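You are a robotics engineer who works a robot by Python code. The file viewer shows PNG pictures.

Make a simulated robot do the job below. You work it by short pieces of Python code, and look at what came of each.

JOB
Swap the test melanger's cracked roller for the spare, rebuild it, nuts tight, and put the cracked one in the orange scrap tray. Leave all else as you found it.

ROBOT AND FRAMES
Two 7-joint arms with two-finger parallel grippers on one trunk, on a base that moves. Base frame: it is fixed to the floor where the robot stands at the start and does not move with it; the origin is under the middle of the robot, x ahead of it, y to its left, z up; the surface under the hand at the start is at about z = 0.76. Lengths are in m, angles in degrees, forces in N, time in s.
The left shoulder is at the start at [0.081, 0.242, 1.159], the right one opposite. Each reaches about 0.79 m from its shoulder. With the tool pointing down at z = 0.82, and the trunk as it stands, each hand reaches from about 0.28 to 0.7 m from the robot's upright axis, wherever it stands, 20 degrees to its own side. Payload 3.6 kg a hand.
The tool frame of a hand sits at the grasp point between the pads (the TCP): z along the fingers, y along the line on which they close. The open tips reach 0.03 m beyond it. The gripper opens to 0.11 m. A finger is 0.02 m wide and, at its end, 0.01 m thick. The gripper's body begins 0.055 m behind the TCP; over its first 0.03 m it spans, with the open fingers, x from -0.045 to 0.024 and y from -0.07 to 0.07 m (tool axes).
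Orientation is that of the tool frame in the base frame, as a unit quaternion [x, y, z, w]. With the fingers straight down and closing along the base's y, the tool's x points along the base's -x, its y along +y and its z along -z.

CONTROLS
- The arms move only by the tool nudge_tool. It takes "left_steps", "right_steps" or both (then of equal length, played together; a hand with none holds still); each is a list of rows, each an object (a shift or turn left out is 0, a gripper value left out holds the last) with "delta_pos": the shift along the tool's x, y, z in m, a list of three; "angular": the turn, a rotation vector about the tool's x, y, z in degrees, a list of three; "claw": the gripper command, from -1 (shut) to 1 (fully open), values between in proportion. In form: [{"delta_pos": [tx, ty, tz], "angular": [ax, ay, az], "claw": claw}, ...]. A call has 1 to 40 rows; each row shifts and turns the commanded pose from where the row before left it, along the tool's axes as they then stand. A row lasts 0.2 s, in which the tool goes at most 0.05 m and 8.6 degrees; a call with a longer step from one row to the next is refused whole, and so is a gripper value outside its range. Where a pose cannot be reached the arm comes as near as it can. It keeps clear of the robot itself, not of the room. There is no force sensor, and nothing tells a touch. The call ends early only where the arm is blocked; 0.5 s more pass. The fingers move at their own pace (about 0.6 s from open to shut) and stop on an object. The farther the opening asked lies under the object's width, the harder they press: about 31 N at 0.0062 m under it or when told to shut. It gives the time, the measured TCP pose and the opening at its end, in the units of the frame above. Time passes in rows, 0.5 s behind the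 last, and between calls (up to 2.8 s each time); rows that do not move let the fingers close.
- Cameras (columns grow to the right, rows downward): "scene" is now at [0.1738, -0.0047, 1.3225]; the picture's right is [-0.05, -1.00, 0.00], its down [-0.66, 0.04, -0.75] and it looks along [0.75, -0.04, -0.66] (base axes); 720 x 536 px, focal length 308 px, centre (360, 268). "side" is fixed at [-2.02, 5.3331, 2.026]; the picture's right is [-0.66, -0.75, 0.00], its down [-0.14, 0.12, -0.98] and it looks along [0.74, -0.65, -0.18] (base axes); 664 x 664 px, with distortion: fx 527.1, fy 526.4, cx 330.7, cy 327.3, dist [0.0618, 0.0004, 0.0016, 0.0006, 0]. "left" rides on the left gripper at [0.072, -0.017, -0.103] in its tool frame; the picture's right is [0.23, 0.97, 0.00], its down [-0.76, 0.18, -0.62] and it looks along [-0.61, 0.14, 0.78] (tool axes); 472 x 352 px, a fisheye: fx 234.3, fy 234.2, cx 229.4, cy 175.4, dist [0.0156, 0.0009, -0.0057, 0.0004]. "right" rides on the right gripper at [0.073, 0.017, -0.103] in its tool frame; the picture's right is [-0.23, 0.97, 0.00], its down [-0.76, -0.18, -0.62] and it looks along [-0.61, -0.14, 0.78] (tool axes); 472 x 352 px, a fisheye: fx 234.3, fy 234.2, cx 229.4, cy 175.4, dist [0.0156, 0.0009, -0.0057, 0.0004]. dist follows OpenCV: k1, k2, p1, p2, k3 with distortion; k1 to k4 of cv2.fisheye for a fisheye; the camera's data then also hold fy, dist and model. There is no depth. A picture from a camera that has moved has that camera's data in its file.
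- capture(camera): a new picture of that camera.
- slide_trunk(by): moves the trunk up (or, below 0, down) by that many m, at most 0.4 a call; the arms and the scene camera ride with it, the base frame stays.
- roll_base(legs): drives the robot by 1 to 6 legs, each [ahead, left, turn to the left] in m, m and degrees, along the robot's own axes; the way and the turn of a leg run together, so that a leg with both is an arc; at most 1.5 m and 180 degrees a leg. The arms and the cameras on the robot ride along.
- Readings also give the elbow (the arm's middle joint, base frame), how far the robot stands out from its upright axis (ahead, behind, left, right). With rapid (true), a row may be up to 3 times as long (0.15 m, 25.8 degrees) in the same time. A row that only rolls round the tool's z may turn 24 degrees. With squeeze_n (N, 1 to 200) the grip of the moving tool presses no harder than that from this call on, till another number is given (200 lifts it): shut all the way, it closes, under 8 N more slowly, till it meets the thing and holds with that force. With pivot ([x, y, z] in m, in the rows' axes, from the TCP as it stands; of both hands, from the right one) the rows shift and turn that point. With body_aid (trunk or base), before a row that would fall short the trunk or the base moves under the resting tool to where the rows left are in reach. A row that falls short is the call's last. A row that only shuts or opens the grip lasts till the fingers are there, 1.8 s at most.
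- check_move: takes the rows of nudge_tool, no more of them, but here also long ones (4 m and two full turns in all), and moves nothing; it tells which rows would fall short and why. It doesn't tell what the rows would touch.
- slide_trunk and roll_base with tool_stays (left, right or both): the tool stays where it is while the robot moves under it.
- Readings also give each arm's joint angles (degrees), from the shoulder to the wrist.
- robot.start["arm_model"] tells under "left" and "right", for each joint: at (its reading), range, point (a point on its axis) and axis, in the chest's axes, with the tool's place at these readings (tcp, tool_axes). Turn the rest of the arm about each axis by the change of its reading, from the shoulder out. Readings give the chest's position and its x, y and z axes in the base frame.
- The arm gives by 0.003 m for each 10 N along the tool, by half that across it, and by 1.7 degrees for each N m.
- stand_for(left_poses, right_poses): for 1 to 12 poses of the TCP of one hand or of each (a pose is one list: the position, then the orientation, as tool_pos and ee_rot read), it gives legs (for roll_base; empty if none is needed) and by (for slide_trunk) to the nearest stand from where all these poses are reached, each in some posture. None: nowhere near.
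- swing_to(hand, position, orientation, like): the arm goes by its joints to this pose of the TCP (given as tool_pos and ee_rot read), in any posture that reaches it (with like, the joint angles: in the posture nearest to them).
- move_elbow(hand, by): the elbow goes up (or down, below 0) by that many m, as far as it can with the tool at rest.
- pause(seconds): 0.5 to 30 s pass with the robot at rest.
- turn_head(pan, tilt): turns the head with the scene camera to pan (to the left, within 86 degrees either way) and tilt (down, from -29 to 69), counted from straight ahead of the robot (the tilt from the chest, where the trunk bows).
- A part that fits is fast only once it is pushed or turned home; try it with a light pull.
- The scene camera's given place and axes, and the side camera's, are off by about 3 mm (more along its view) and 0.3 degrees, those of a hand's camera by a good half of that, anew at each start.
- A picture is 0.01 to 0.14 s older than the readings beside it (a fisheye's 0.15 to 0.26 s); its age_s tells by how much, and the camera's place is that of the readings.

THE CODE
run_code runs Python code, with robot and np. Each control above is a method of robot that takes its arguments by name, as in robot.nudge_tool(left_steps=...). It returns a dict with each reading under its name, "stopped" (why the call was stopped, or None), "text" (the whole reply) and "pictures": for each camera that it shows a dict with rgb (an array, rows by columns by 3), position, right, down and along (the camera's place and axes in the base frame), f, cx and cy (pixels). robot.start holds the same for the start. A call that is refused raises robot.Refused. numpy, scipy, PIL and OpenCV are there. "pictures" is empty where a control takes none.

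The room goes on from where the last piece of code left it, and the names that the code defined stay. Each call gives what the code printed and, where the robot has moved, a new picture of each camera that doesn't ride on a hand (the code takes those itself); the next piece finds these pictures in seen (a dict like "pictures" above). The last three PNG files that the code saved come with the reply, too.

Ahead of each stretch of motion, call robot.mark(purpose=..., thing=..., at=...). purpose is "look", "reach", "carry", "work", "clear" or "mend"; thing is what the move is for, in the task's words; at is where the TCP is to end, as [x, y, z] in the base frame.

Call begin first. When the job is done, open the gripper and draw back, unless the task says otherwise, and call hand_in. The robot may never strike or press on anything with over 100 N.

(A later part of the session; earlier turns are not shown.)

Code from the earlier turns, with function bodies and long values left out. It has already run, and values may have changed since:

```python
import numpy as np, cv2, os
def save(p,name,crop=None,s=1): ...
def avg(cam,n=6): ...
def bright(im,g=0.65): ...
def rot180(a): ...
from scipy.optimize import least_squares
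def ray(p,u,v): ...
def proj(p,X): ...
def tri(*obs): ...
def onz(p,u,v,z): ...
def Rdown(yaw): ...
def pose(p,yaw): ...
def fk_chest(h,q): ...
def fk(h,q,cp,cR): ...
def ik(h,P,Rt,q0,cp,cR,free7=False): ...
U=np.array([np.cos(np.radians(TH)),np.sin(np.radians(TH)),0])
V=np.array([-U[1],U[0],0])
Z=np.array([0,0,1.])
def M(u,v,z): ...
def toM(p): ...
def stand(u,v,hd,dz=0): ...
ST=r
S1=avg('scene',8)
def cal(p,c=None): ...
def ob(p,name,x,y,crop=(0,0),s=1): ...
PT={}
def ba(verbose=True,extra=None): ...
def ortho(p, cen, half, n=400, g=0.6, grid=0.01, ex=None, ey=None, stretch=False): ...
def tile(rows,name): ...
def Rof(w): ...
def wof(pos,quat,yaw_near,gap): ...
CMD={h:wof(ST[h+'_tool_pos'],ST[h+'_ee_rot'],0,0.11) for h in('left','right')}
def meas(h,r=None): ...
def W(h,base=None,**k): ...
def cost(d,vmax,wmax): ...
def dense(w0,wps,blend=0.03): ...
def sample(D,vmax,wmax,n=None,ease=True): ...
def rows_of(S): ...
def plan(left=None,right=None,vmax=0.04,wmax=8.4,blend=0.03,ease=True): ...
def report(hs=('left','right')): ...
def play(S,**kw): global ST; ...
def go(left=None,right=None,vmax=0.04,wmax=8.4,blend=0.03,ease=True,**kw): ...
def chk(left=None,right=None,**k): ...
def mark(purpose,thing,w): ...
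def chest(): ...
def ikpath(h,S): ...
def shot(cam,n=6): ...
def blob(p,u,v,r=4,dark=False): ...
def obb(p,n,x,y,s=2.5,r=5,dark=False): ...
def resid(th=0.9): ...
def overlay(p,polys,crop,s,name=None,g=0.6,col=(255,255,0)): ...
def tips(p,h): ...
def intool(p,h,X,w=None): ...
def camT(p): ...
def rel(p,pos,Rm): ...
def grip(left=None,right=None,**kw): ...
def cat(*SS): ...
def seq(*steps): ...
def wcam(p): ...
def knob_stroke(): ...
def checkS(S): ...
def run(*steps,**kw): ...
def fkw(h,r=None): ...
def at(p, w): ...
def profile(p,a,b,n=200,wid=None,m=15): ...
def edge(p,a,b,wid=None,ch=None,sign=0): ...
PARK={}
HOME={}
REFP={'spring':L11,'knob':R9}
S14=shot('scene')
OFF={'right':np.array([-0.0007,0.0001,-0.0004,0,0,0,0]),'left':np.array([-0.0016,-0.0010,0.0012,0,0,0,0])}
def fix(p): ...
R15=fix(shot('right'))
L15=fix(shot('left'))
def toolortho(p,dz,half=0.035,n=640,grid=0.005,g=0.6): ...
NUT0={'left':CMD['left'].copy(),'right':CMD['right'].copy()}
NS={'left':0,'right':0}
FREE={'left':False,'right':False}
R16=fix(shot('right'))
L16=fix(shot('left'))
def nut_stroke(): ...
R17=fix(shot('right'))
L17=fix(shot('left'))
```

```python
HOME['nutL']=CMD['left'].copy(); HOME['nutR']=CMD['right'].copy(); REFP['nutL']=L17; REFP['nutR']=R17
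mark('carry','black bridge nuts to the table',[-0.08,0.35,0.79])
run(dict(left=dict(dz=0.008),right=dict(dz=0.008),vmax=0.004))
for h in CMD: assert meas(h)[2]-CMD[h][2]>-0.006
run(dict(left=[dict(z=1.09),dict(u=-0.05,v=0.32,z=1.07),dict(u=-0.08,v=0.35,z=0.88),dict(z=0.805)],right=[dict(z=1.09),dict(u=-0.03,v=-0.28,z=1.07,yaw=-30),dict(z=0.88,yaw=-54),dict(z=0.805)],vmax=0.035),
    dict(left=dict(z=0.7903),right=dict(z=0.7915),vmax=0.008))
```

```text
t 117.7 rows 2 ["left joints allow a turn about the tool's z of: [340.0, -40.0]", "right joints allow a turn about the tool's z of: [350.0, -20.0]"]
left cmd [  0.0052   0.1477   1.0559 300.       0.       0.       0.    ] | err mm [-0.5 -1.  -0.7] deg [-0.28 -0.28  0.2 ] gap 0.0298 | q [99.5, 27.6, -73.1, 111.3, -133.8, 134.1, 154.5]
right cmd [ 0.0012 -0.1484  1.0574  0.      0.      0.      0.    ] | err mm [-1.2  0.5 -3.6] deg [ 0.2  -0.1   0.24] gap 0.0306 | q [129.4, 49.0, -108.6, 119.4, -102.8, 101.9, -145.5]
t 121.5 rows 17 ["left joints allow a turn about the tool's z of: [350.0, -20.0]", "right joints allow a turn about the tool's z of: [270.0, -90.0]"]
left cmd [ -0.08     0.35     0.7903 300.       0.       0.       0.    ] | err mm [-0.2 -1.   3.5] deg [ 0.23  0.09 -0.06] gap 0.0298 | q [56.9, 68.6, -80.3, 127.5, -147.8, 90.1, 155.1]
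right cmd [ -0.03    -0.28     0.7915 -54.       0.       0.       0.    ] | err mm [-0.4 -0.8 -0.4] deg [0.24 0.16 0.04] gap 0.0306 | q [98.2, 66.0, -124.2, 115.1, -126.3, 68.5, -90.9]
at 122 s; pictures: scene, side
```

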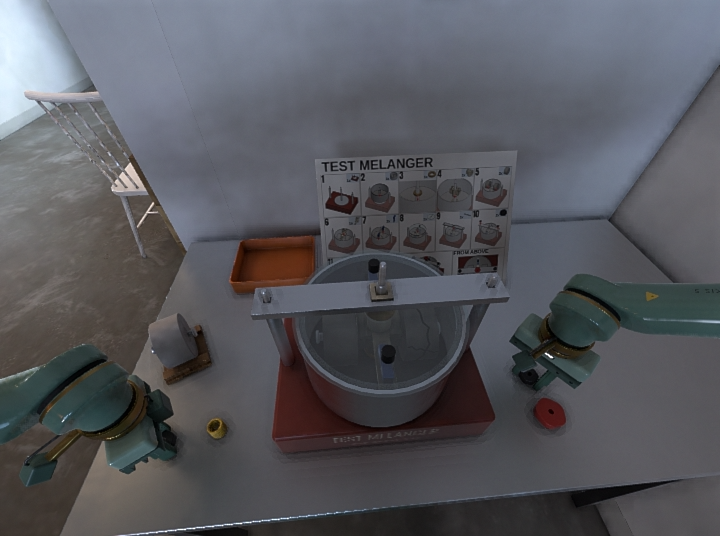

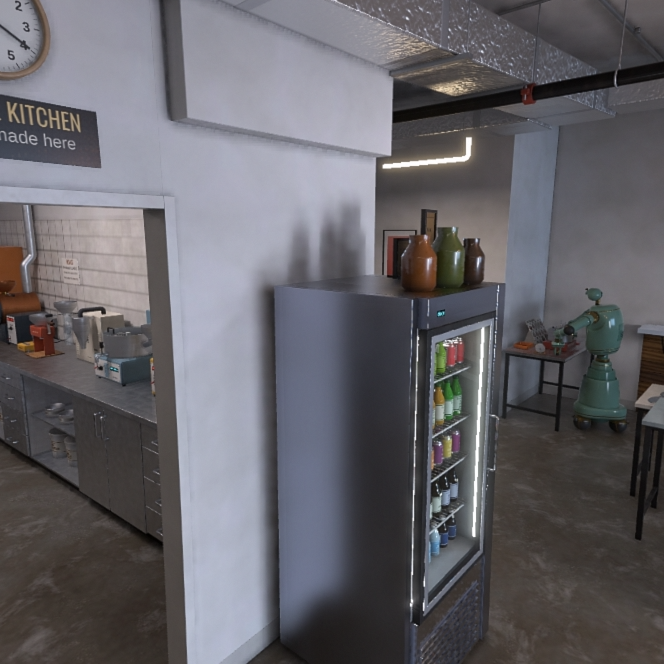

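```python
play(seq(dict(left=dict(z=0.7922),right=dict(z=0.7925)),('grip',{'left':0.048,'right':0.048})))
PARK['nutL']=CMD['left'].copy(); PARK['nutR']=CMD['right'].copy()
REFP['nutL_table']=fix(shot('left')); REFP['nutR_table']=fix(shot('right'))
mark('reach','bridge',[0.0028,-0.0006,1.028])
run(dict(left=[dict(z=0.87),dict(u=-0.03,v=0.32,z=1.03,yaw=150,gap=0.07)],right=[dict(z=0.87),dict(z=1.11,yaw=-75,gap=0.07),dict(u=0.0028,v=-0.0006,z=1.11,yaw=-90),dict(z=1.07)],blend=0.04,vmax=0.04))
tile([[toolortho(REFP['nutL_table'],0.017),toolortho(REFP['nutR_table'],0.017)]],'a.png')
```

```text
t 122.2 rows 2 ["left joints allow a turn about the tool's z of: [350.0, -20.0]", "right joints allow a turn about the tool's z of: [270.0, -90.0]"]
left cmd [ -0.08     0.35     0.7922 300.       0.       0.       0.048 ] | err mm [-2.2 -1.2 -0.7] deg [ 0.23  0.03 -0.16] gap 0.0476 | q [56.8, 68.7, -80.3, 127.5, -147.9, 90.0, 155.2]
right cmd [ -0.03    -0.28     0.7925 -54.       0.       0.       0.048 ] | err mm [-1.1  0.2 -3.2] deg [0.24 0.   0.  ] gap 0.0484 | q [98.2, 66.0, -124.3, 115.1, -126.5, 68.5, -90.8]
t 127.6 rows 21 ["left joints allow a turn about the tool's z of: [170.0, -210.0]", "right joints allow a turn about the tool's z of: [240.0, -130.0]"]
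left cmd [ -0.03   0.32   1.03 150.     0.     0.     0.07] | err mm [-1.  -1.  -0.8] deg [ 0.07 -0.11  0.04] gap 0.0697 | q [105.3, 63.5, -84.2, 127.9, -122.1, 119.9, -5.7]
right cmd [  0.0028  -0.0006   1.07   -90.       0.       0.       0.07  ] | err mm [ 0.4  1.  -3.7] deg [ 0.46 -0.17 -0.15] gap 0.0694 | q [120.8, 23.5, -96.3, 107.5, -103.8, 104.8, -41.2]
at 128 s; pictures: scene, side, a.png
```

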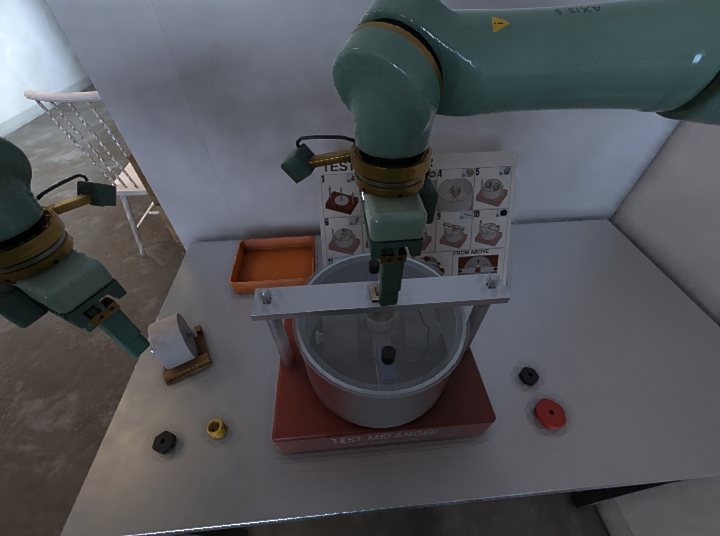

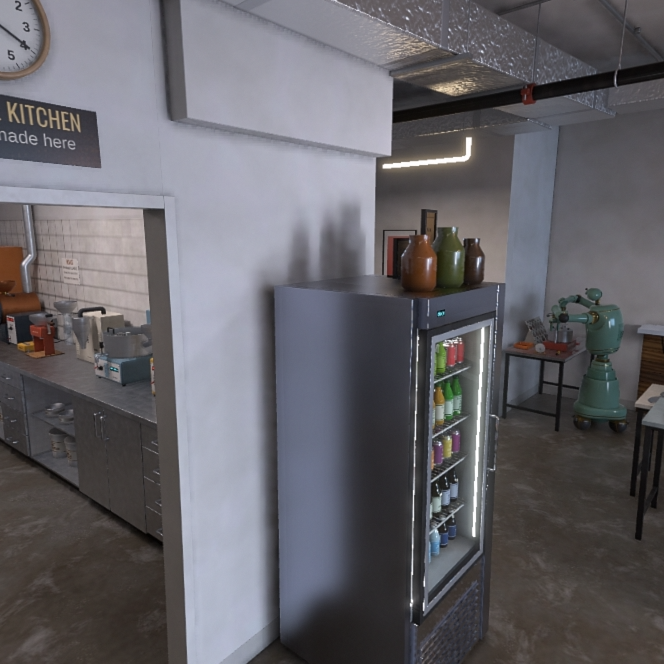

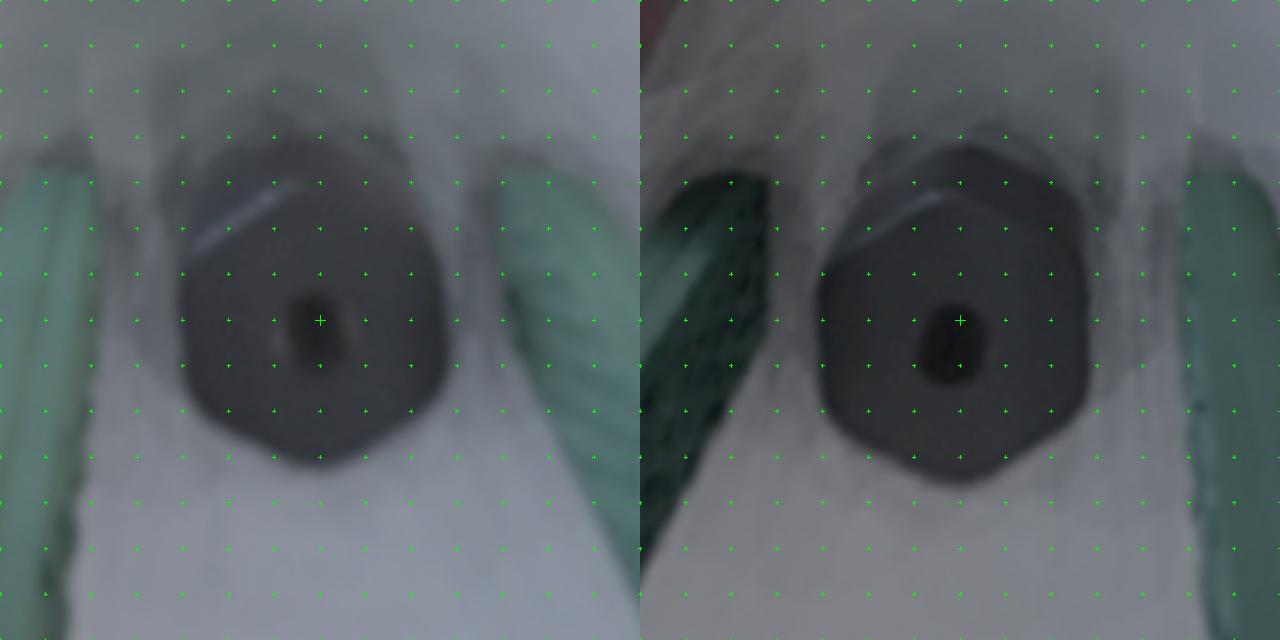

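```python
R18=fix(shot('right')); L18=fix(shot('left')); S18=shot('scene')
overlay(R18,[PT[n] for n in PT],(0,0,472,260),2.6,'a.png')
tile([[ortho(R18,M(0.0021,-0.0005,1.005),0.04,440,grid=0.005),ortho(S18,M(0.0036,0.1472,1.005),0.04,440,grid=0.005),ortho(S18,M(0.0008,-0.148,1.005),0.04,440,grid=0.005)]],'b.png')
overlay(L18,[PT[n] for n in PT],(0,0,472,260),2.6,'c.png')
```

```text
at 128 s; pictures: a.png, b.png, c.png
```

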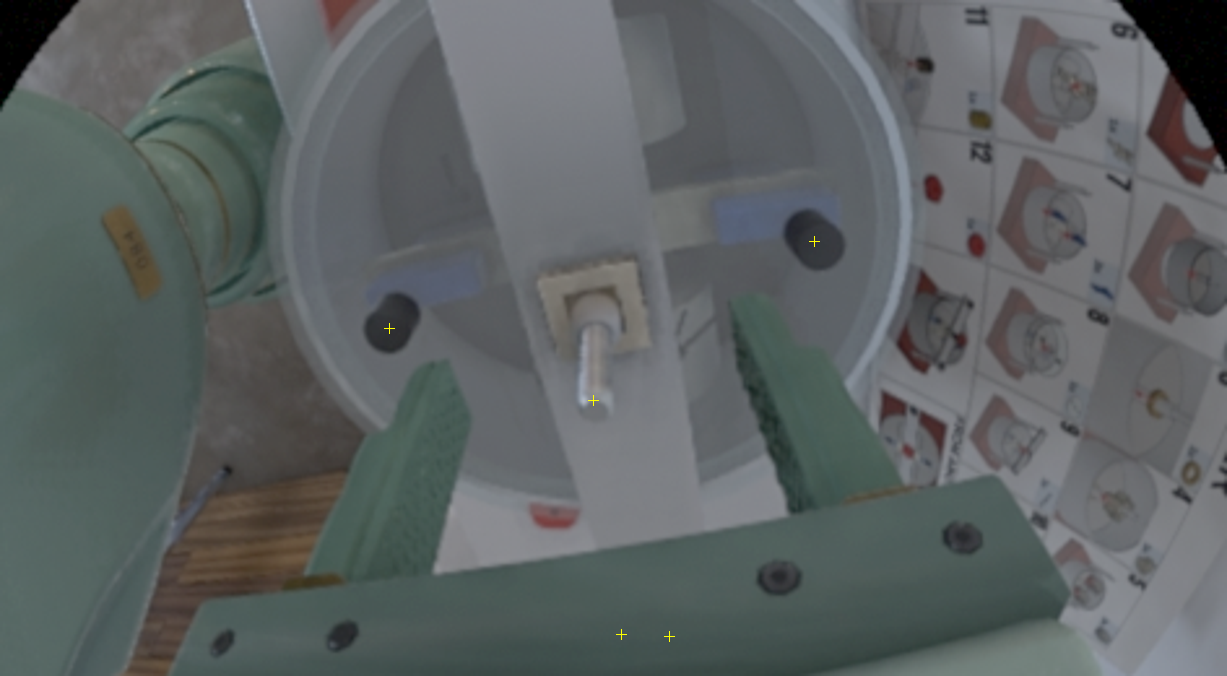

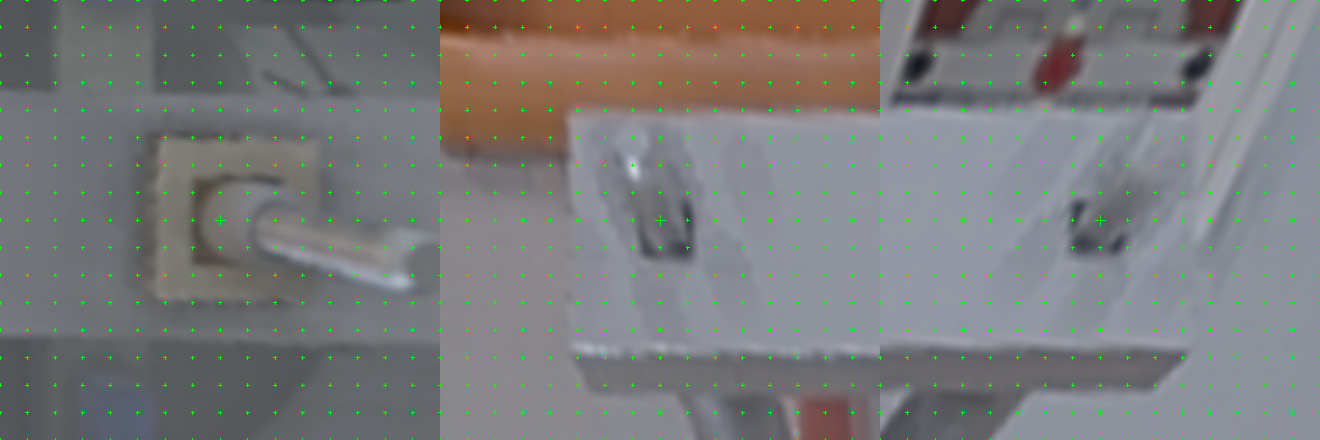

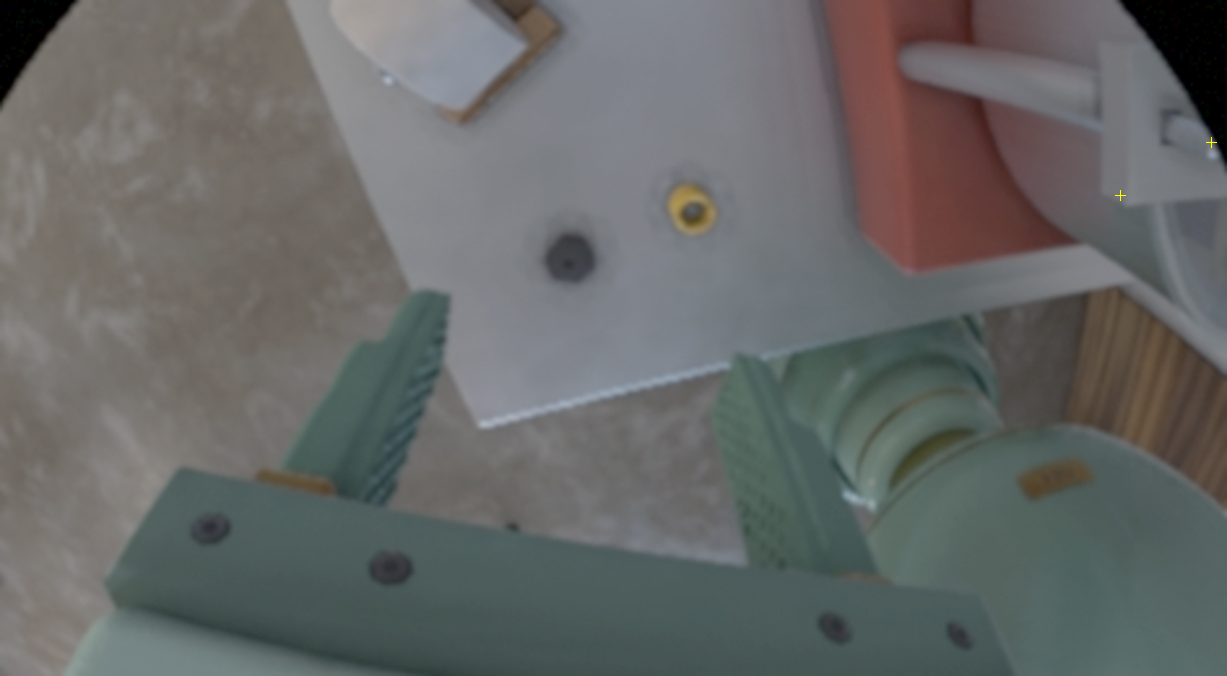

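```python
REFP['bridge_home_scene']=S18; REFP['bridge_home_left']=L18
run(dict(right=dict(u=0.0031,v=-0.0006,z=1.029,yaw=-90.7,gap=0.06),vmax=0.02),('grip',{'right':0}))
HOME['bridge']=CMD['right'].copy(); R19=fix(shot('right')); REFP['bridge']=R19; S19=shot('scene')
mark('carry','bridge to the table',[0.12,-0.385,0.783])
run(dict(right=dict(dz=0.03),vmax=0.008))
R20=fix(shot('right')); S20=shot('scene'); L20=fix(shot('left'))
tile([[toolortho(R19,0.0215,0.045),toolortho(R20,0.0215,0.045)]],'a.png')
overlay(S20,[],(240,220,520,400),4.5,'b.png')
```

```text
t 129.5 rows 4 ["right joints allow a turn about the tool's z of: [240.0, -130.0]"]
right cmd [  0.0031  -0.0006   1.029  -90.7      0.       0.       0.    ] | err mm [-1.  -0.7 -4.1] deg [ 0.26 -0.15  0.18] gap 0.0437 | q [116.2, 23.9, -98.3, 109.6, -107.2, 100.4, -36.7]
t 131.1 rows 6 ["right joints allow a turn about the tool's z of: [240.0, -130.0]"]
right cmd [  0.0031  -0.0006   1.059  -90.7      0.       0.       0.    ] | err mm [-0.9  1.4 -3.2] deg [ 0.17 -0.07  0.09] gap 0.0437 | q [119.6, 23.7, -96.8, 108.3, -104.7, 103.5, -39.1]
at 131 s; pictures: scene, side, a.png, b.png
```

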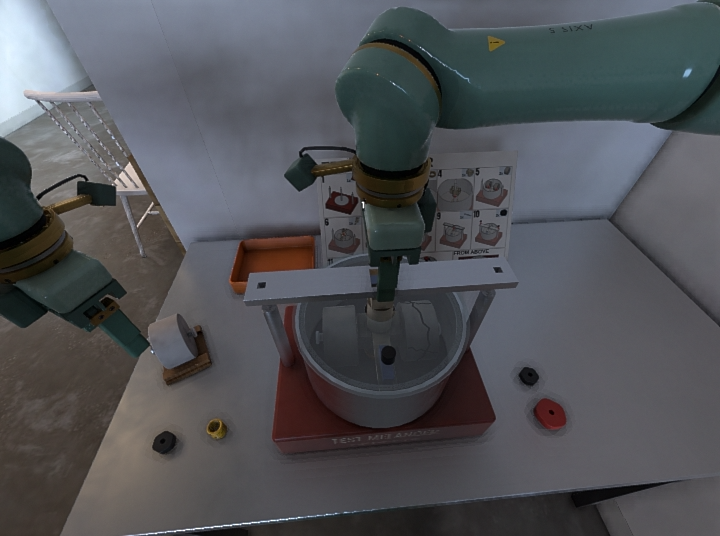

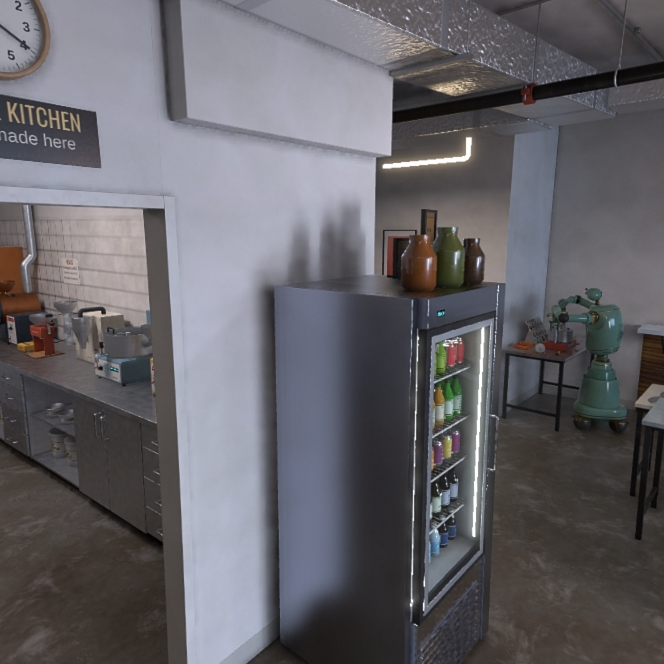

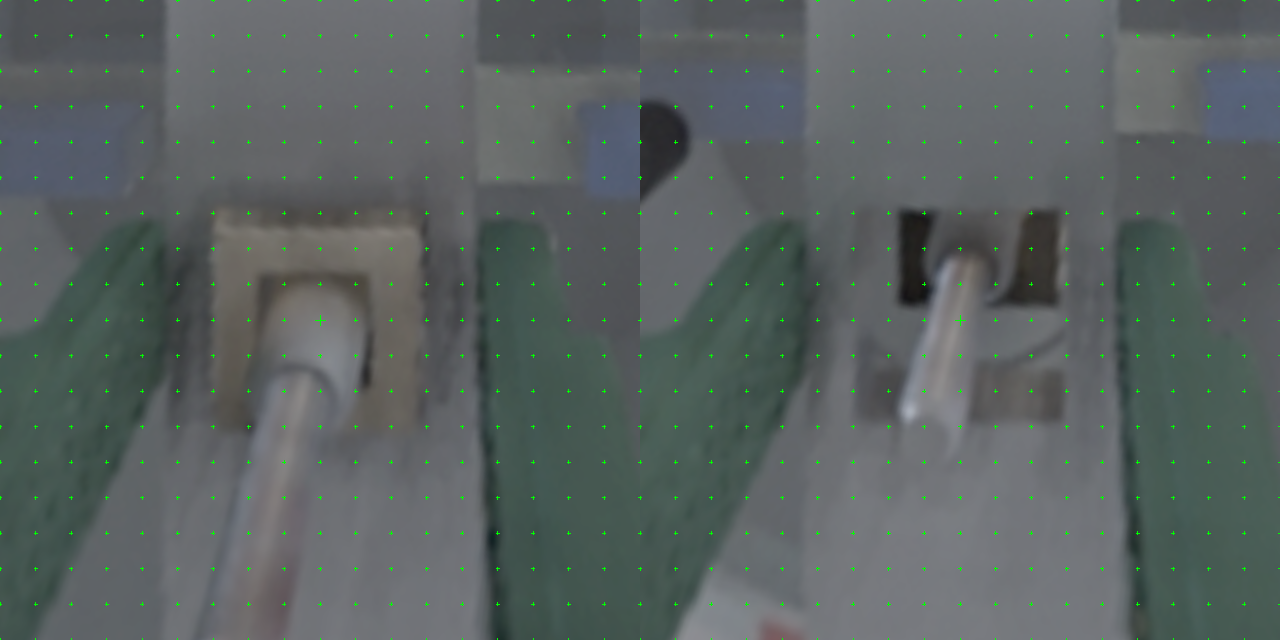

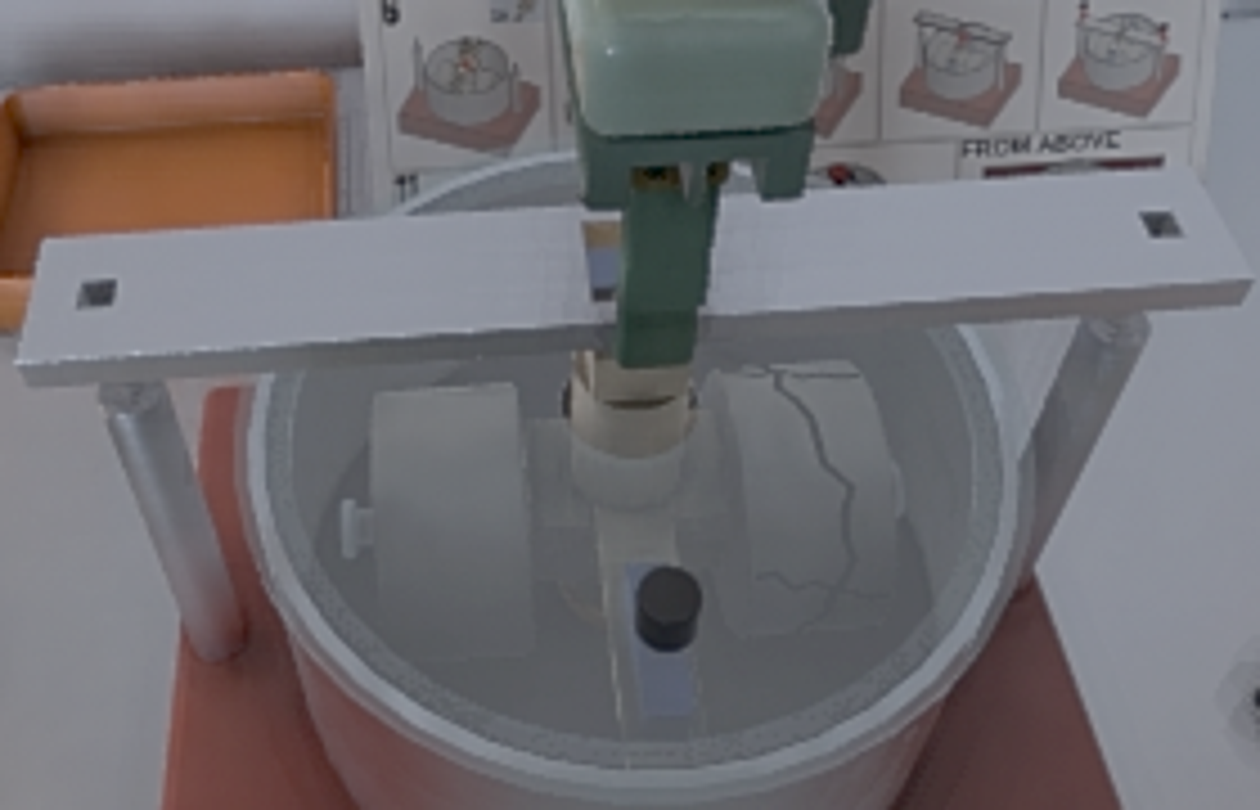

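```python
REFP['bridge_up']=R20; REFP['bridge_up_scene']=S20; REFP['bridge_up_left']=L20
run(dict(right=[dict(z=1.12),dict(u=0.10,v=-0.385,z=1.11),dict(u=0.115,z=0.88),dict(z=0.806)],left=dict(u=-0.02,v=0.29,z=1.08,yaw=10),blend=0.035,vmax=0.035),
    dict(right=dict(z=0.792),vmax=0.007))
R21=fix(shot('right'))
tile([[toolortho(R20,0.0215,0.045),toolortho(R21,0.0215,0.045)]],'a.png')
```

```text
t 136.4 rows 25 ["left joints allow a turn about the tool's z of: [30.0, -340.0]", "right joints allow a turn about the tool's z of: [270.0, -70.0]"]
left cmd [-0.02  0.29  1.08 10.    0.    0.    0.07] | err mm [-3.   0.3 -1.3] deg [ 0.03 -0.11 -0.  ] gap 0.0697 | q [125.0, 56.0, -96.7, 122.9, -109.1, 115.8, -141.5]
right cmd [  0.115  -0.385   0.792 -90.7     0.      0.      0.   ] | err mm [-1.6 -1.4  1.6] deg [ 0.17 -0.16  0.01] gap 0.0437 | q [92.8, 53.6, -113.8, 68.5, -102.3, 71.9, -95.8]
at 136 s; pictures: scene, side, a.png
```

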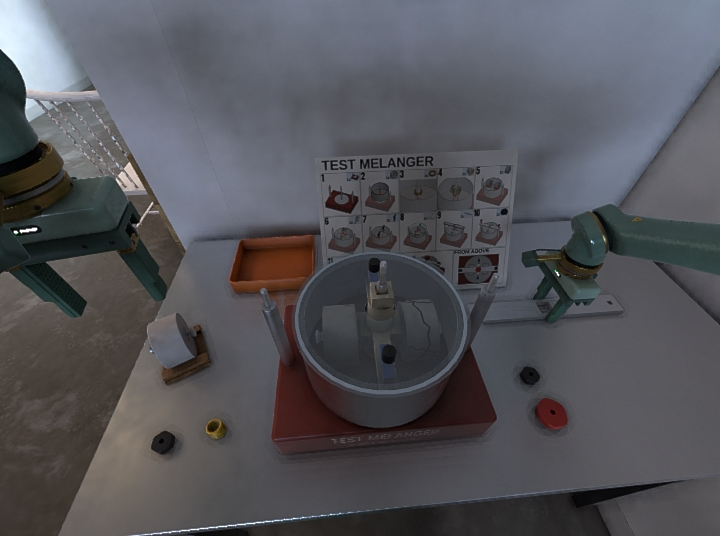

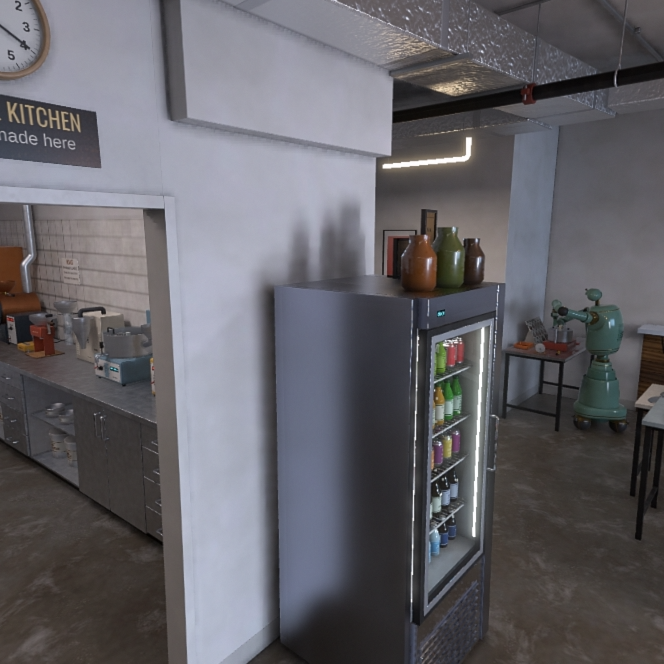

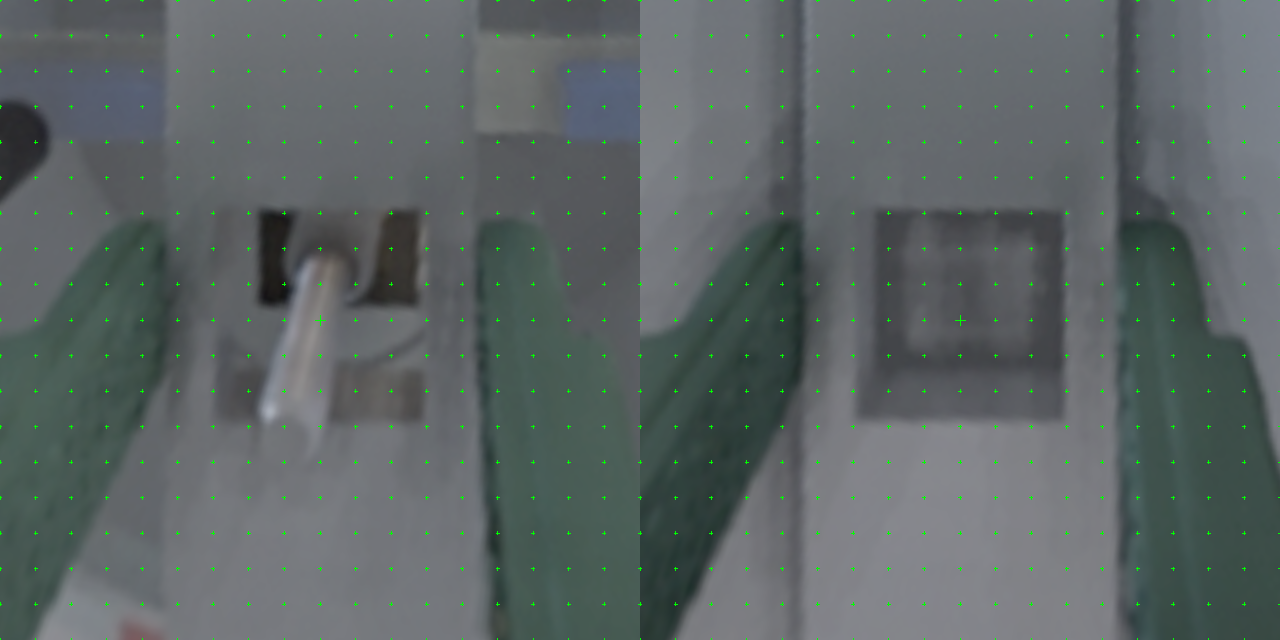

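```python
play(seq(dict(right=dict(z=0.7965)),('grip',{'right':0.065})))
PARK['bridge']=CMD['right'].copy(); REFP['bridge_table']=fix(shot('right'))
S22=shot('scene'); L22=fix(shot('left'))
overlay(S22,[],(255,240,505,410),5.4,'a.png',g=0.55)
def circ(c,r,n=72): 
    t=np.linspace(0,2*np.pi,n+1); return np.asarray(c)+r*(np.cos(t)[:,None]*U+np.sin(t)[:,None]*V)
tile([[ortho(p,M(0.002,-0.0005,0.968),0.13,660,grid=0.01) for p in (R18,S22)]],'b.png')
overlay(L22,[],(0,0,472,260),2.6,'c.png')
```

```text
t 137.2 rows 2 ["right joints allow a turn about the tool's z of: [270.0, -70.0]"]
right cmd [  0.115   -0.385    0.7965 -90.7      0.       0.       0.065 ] | err mm [ 0.5  0.1 -5.3] deg [0.1 0.  0. ] gap 0.0648 | q [92.8, 53.6, -113.9, 68.8, -102.6, 71.7, -95.1]
at 137 s; pictures: scene, side, a.png, b.png, c.png
```

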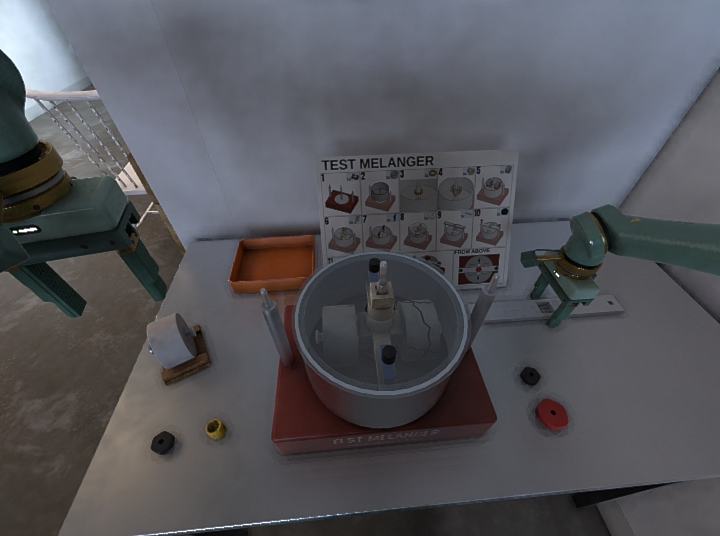

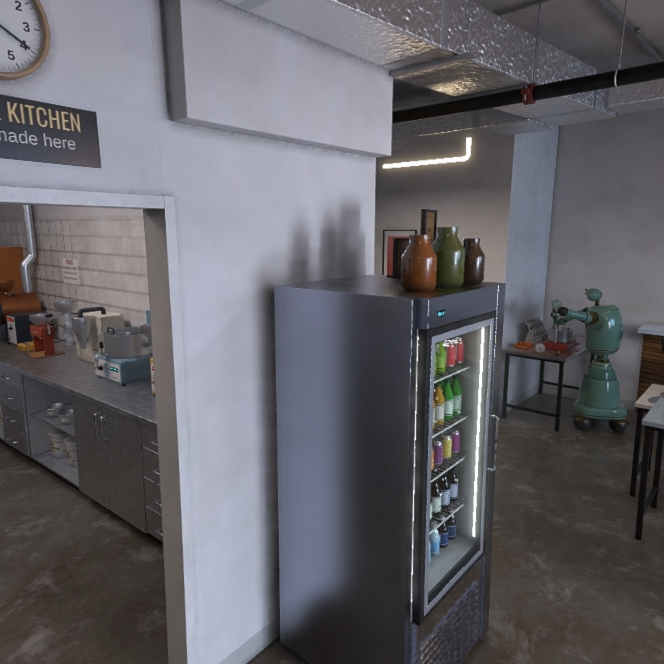

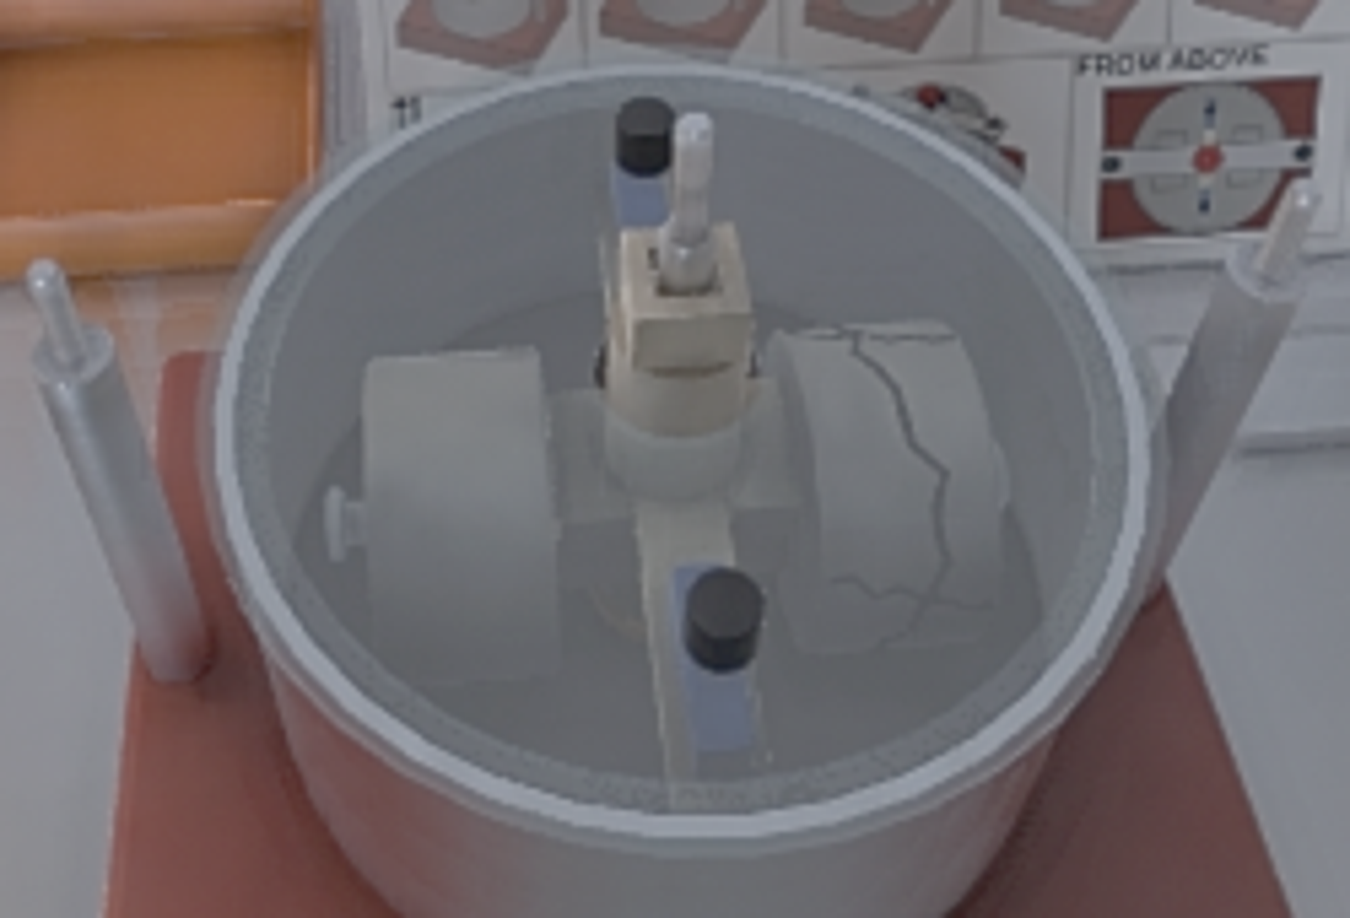

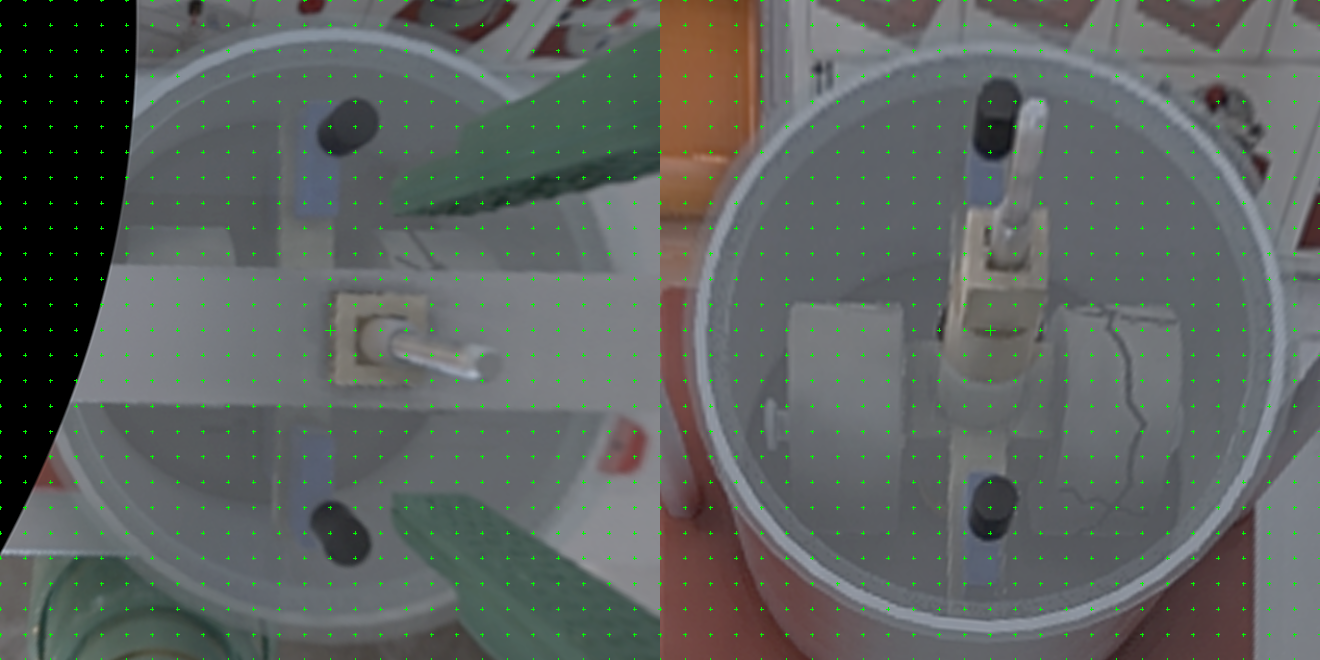

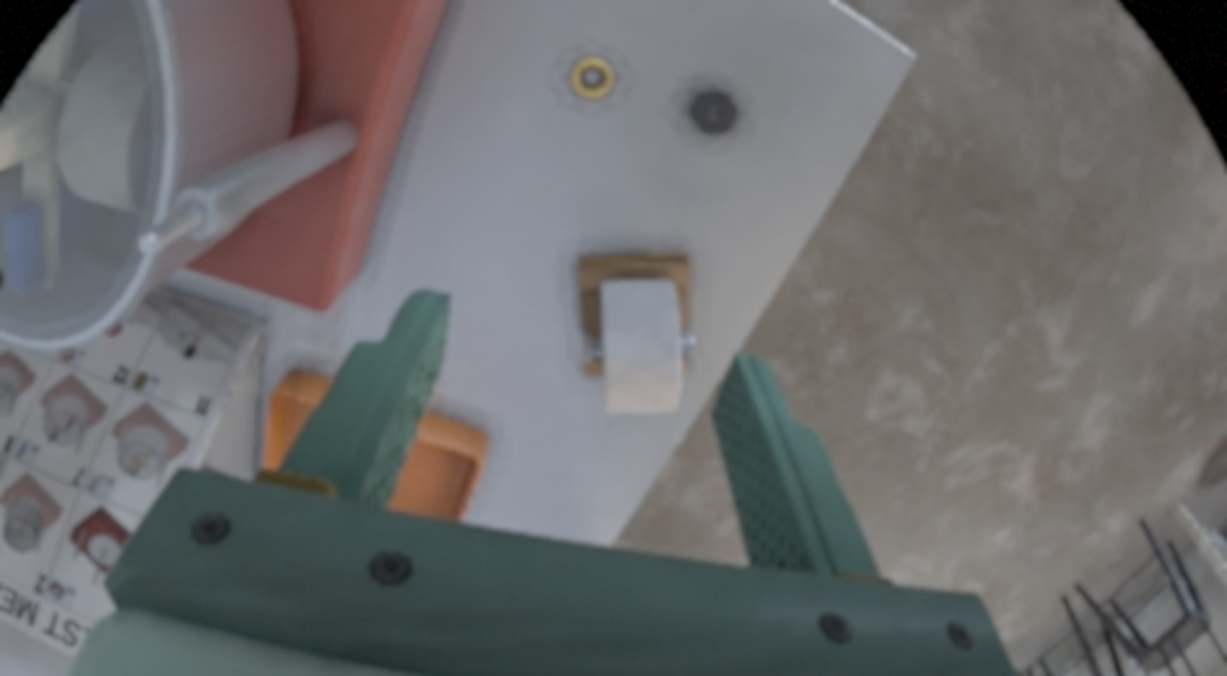

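```python
p=cal(R18); w=R18['cmd']['right']+OFF['right']
for u,v in ((203,601),(993,476),(1068,596)):
    for dz in (-0.055,):
        X=onz(p,u/2.6,v/2.6,w[2]-dz); print(intool(R18,'right',X,w))
print(ST['chest position'],ST['trunk travel left (down, up)'])
OFF['right'][2]=-0.0035; OFF['left'][2]=-0.0008
mark('reach','clear lid, by its far peg',[0.0772,-0.0016,1.004])
run(dict(right=[dict(z=0.88),dict(u=0.10,v=-0.33,z=1.09),dict(u=0.0772,v=-0.0016,z=1.09,gap=0.04),dict(z=1.03)],blend=0.04,vmax=0.04))
```

```text
[ 0.0227 -0.0559 -0.055 ]
[ 0.0224  0.0551 -0.055 ]
[-0.0111  0.0794 -0.055 ]
[0.1734, -0.1531, 1.1591] [-0.275, 0.488]
t 141.3 rows 19 ["right joints allow a turn about the tool's z of: [250.0, -120.0]"]
right cmd [  0.0772  -0.0016   1.03   -90.7      0.       0.       0.04  ] | err mm [-1.  -1.  -4.8] deg [ 0.42 -0.22  0.26] gap 0.0396 | q [116.1, 19.9, -101.1, 92.0, -106.0, 101.3, -51.2]
at 141 s; pictures: scene, side
```

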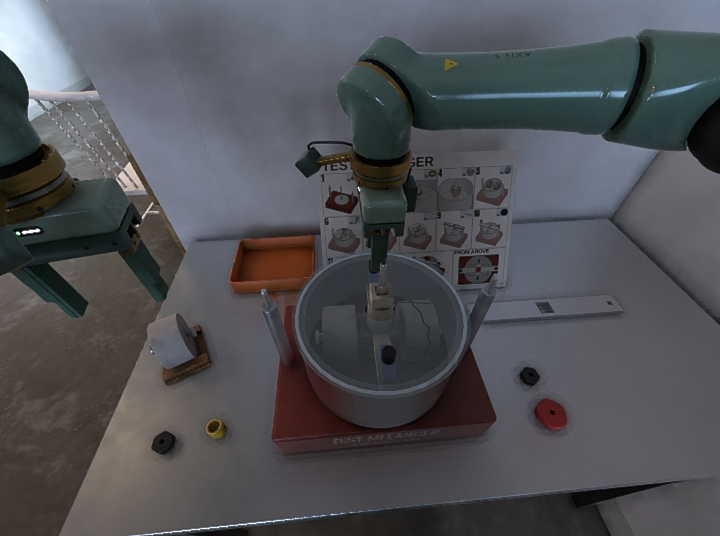

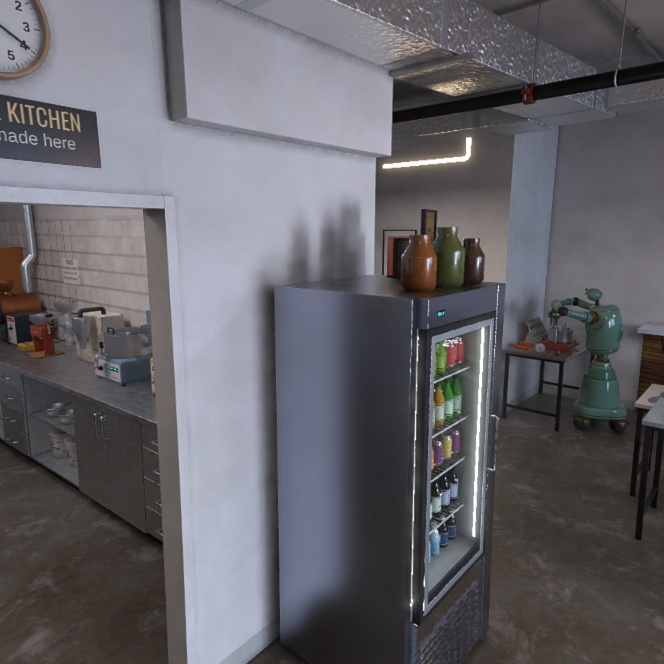

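```python
R23=fix(shot('right')); S23=shot('scene')
overlay(R23,[PT[n] for n in ('shaft','pegN','pegF')]+[circ(PT['pegF'],0.009),circ(PT['pegF']-0.015*Z,0.009)],(0,0,472,260),2.6,'a.png')
overlay(S23,[PT['shaft']],(320,170,460,330),6,'b.png')
```

```text
at 141 s; pictures: a.png, b.png
```

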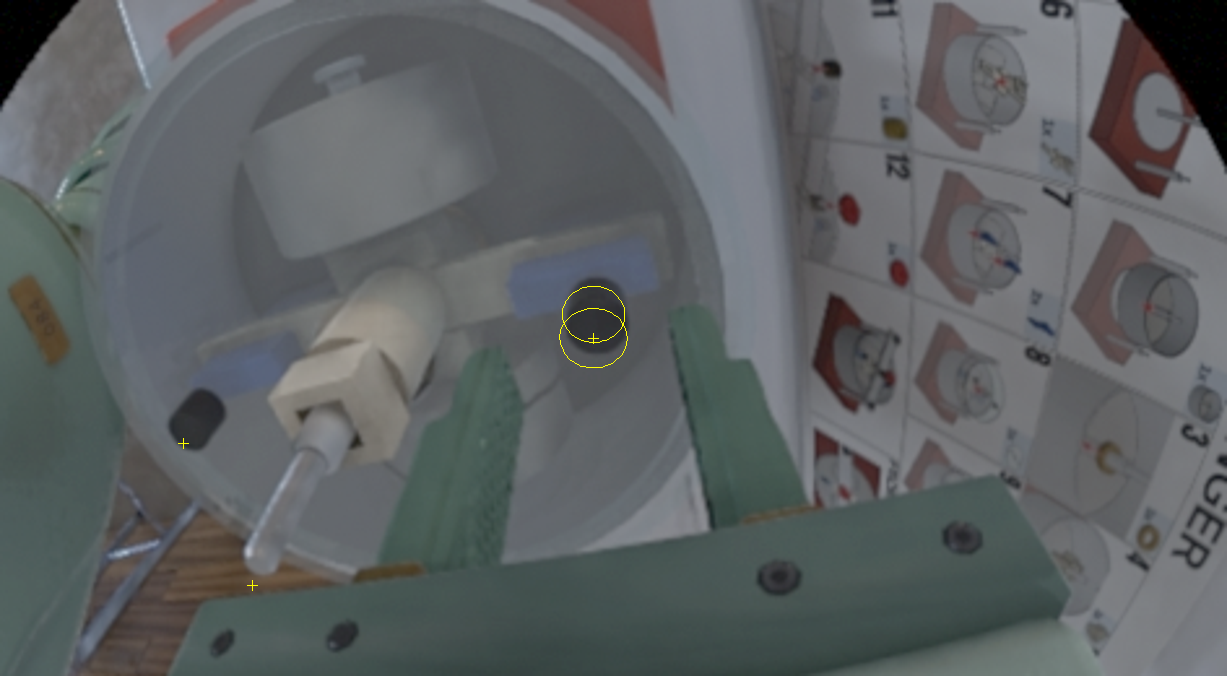

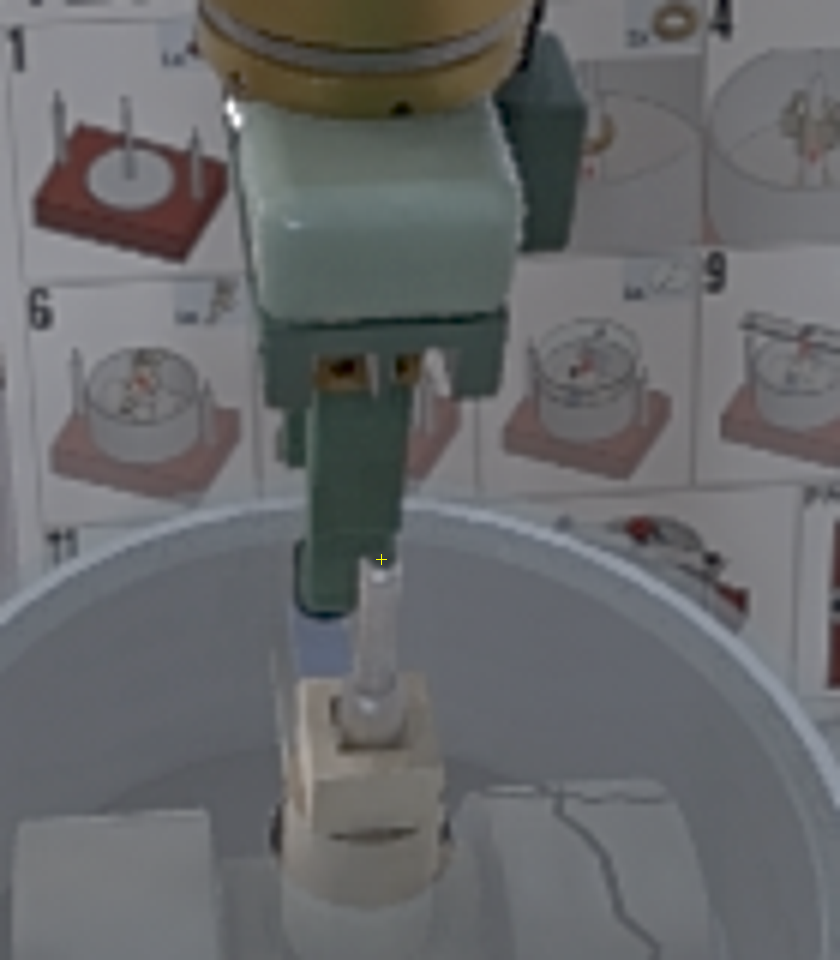

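```python
def locate(p,obs,sp=0.003,sr=0.25,verbose=True):
    # offset of the true tool pose from the commanded one, from known points [(X,u,v)]
    h=p['cam']
    def f(x):
        q=cal(at(p,p['cmd'][h]+np.r_[x,0]))
        return np.r_[np.ravel([proj(q,X)-[u,v] for X,u,v in obs])/0.4,x[:3]/sp,x[3:]/sr]
    s=least_squares(f,np.zeros(6),x_scale=[1e-3]*3+[.1]*3)
    if verbose: print('offset mm',(s.x[:3]*1000).round(1),'deg',s.x[3:].round(2),'res',(s.fun[:-6]*0.4).round(1))
    return np.r_[s.x,0]
def refix(p,off):
    q=at(p,p['cmd'][p['cam']]+off)
    for k in('position','right','down','along'): p[k]=q[k]
    p['fixed']=True; p['off']=off; return p
overlay(R23,[],(55,95,265,235),6,'a.png')
print(S23['position'],S22['position'],S1['position'],S23['along'],S1['along'])
def fixs(p):
    for k in('position','right','down','along'): p[k]=S1[k]
    return p
tile([[ortho(fixs(p),PT[n],0.02,330,grid=0.005) for p in (S14,S18,S22,S23)] for n in ('shaft','pegN')],'b.png')
```

```text
[ 0.2808 -0.1419  1.3159] [ 0.2815 -0.142   1.3138] [ 0.2806 -0.1422  1.316 ] [ 0.6924  0.0489 -0.7199] [ 0.6925  0.0491 -0.7197]
at 141 s; pictures: a.png, b.png
```

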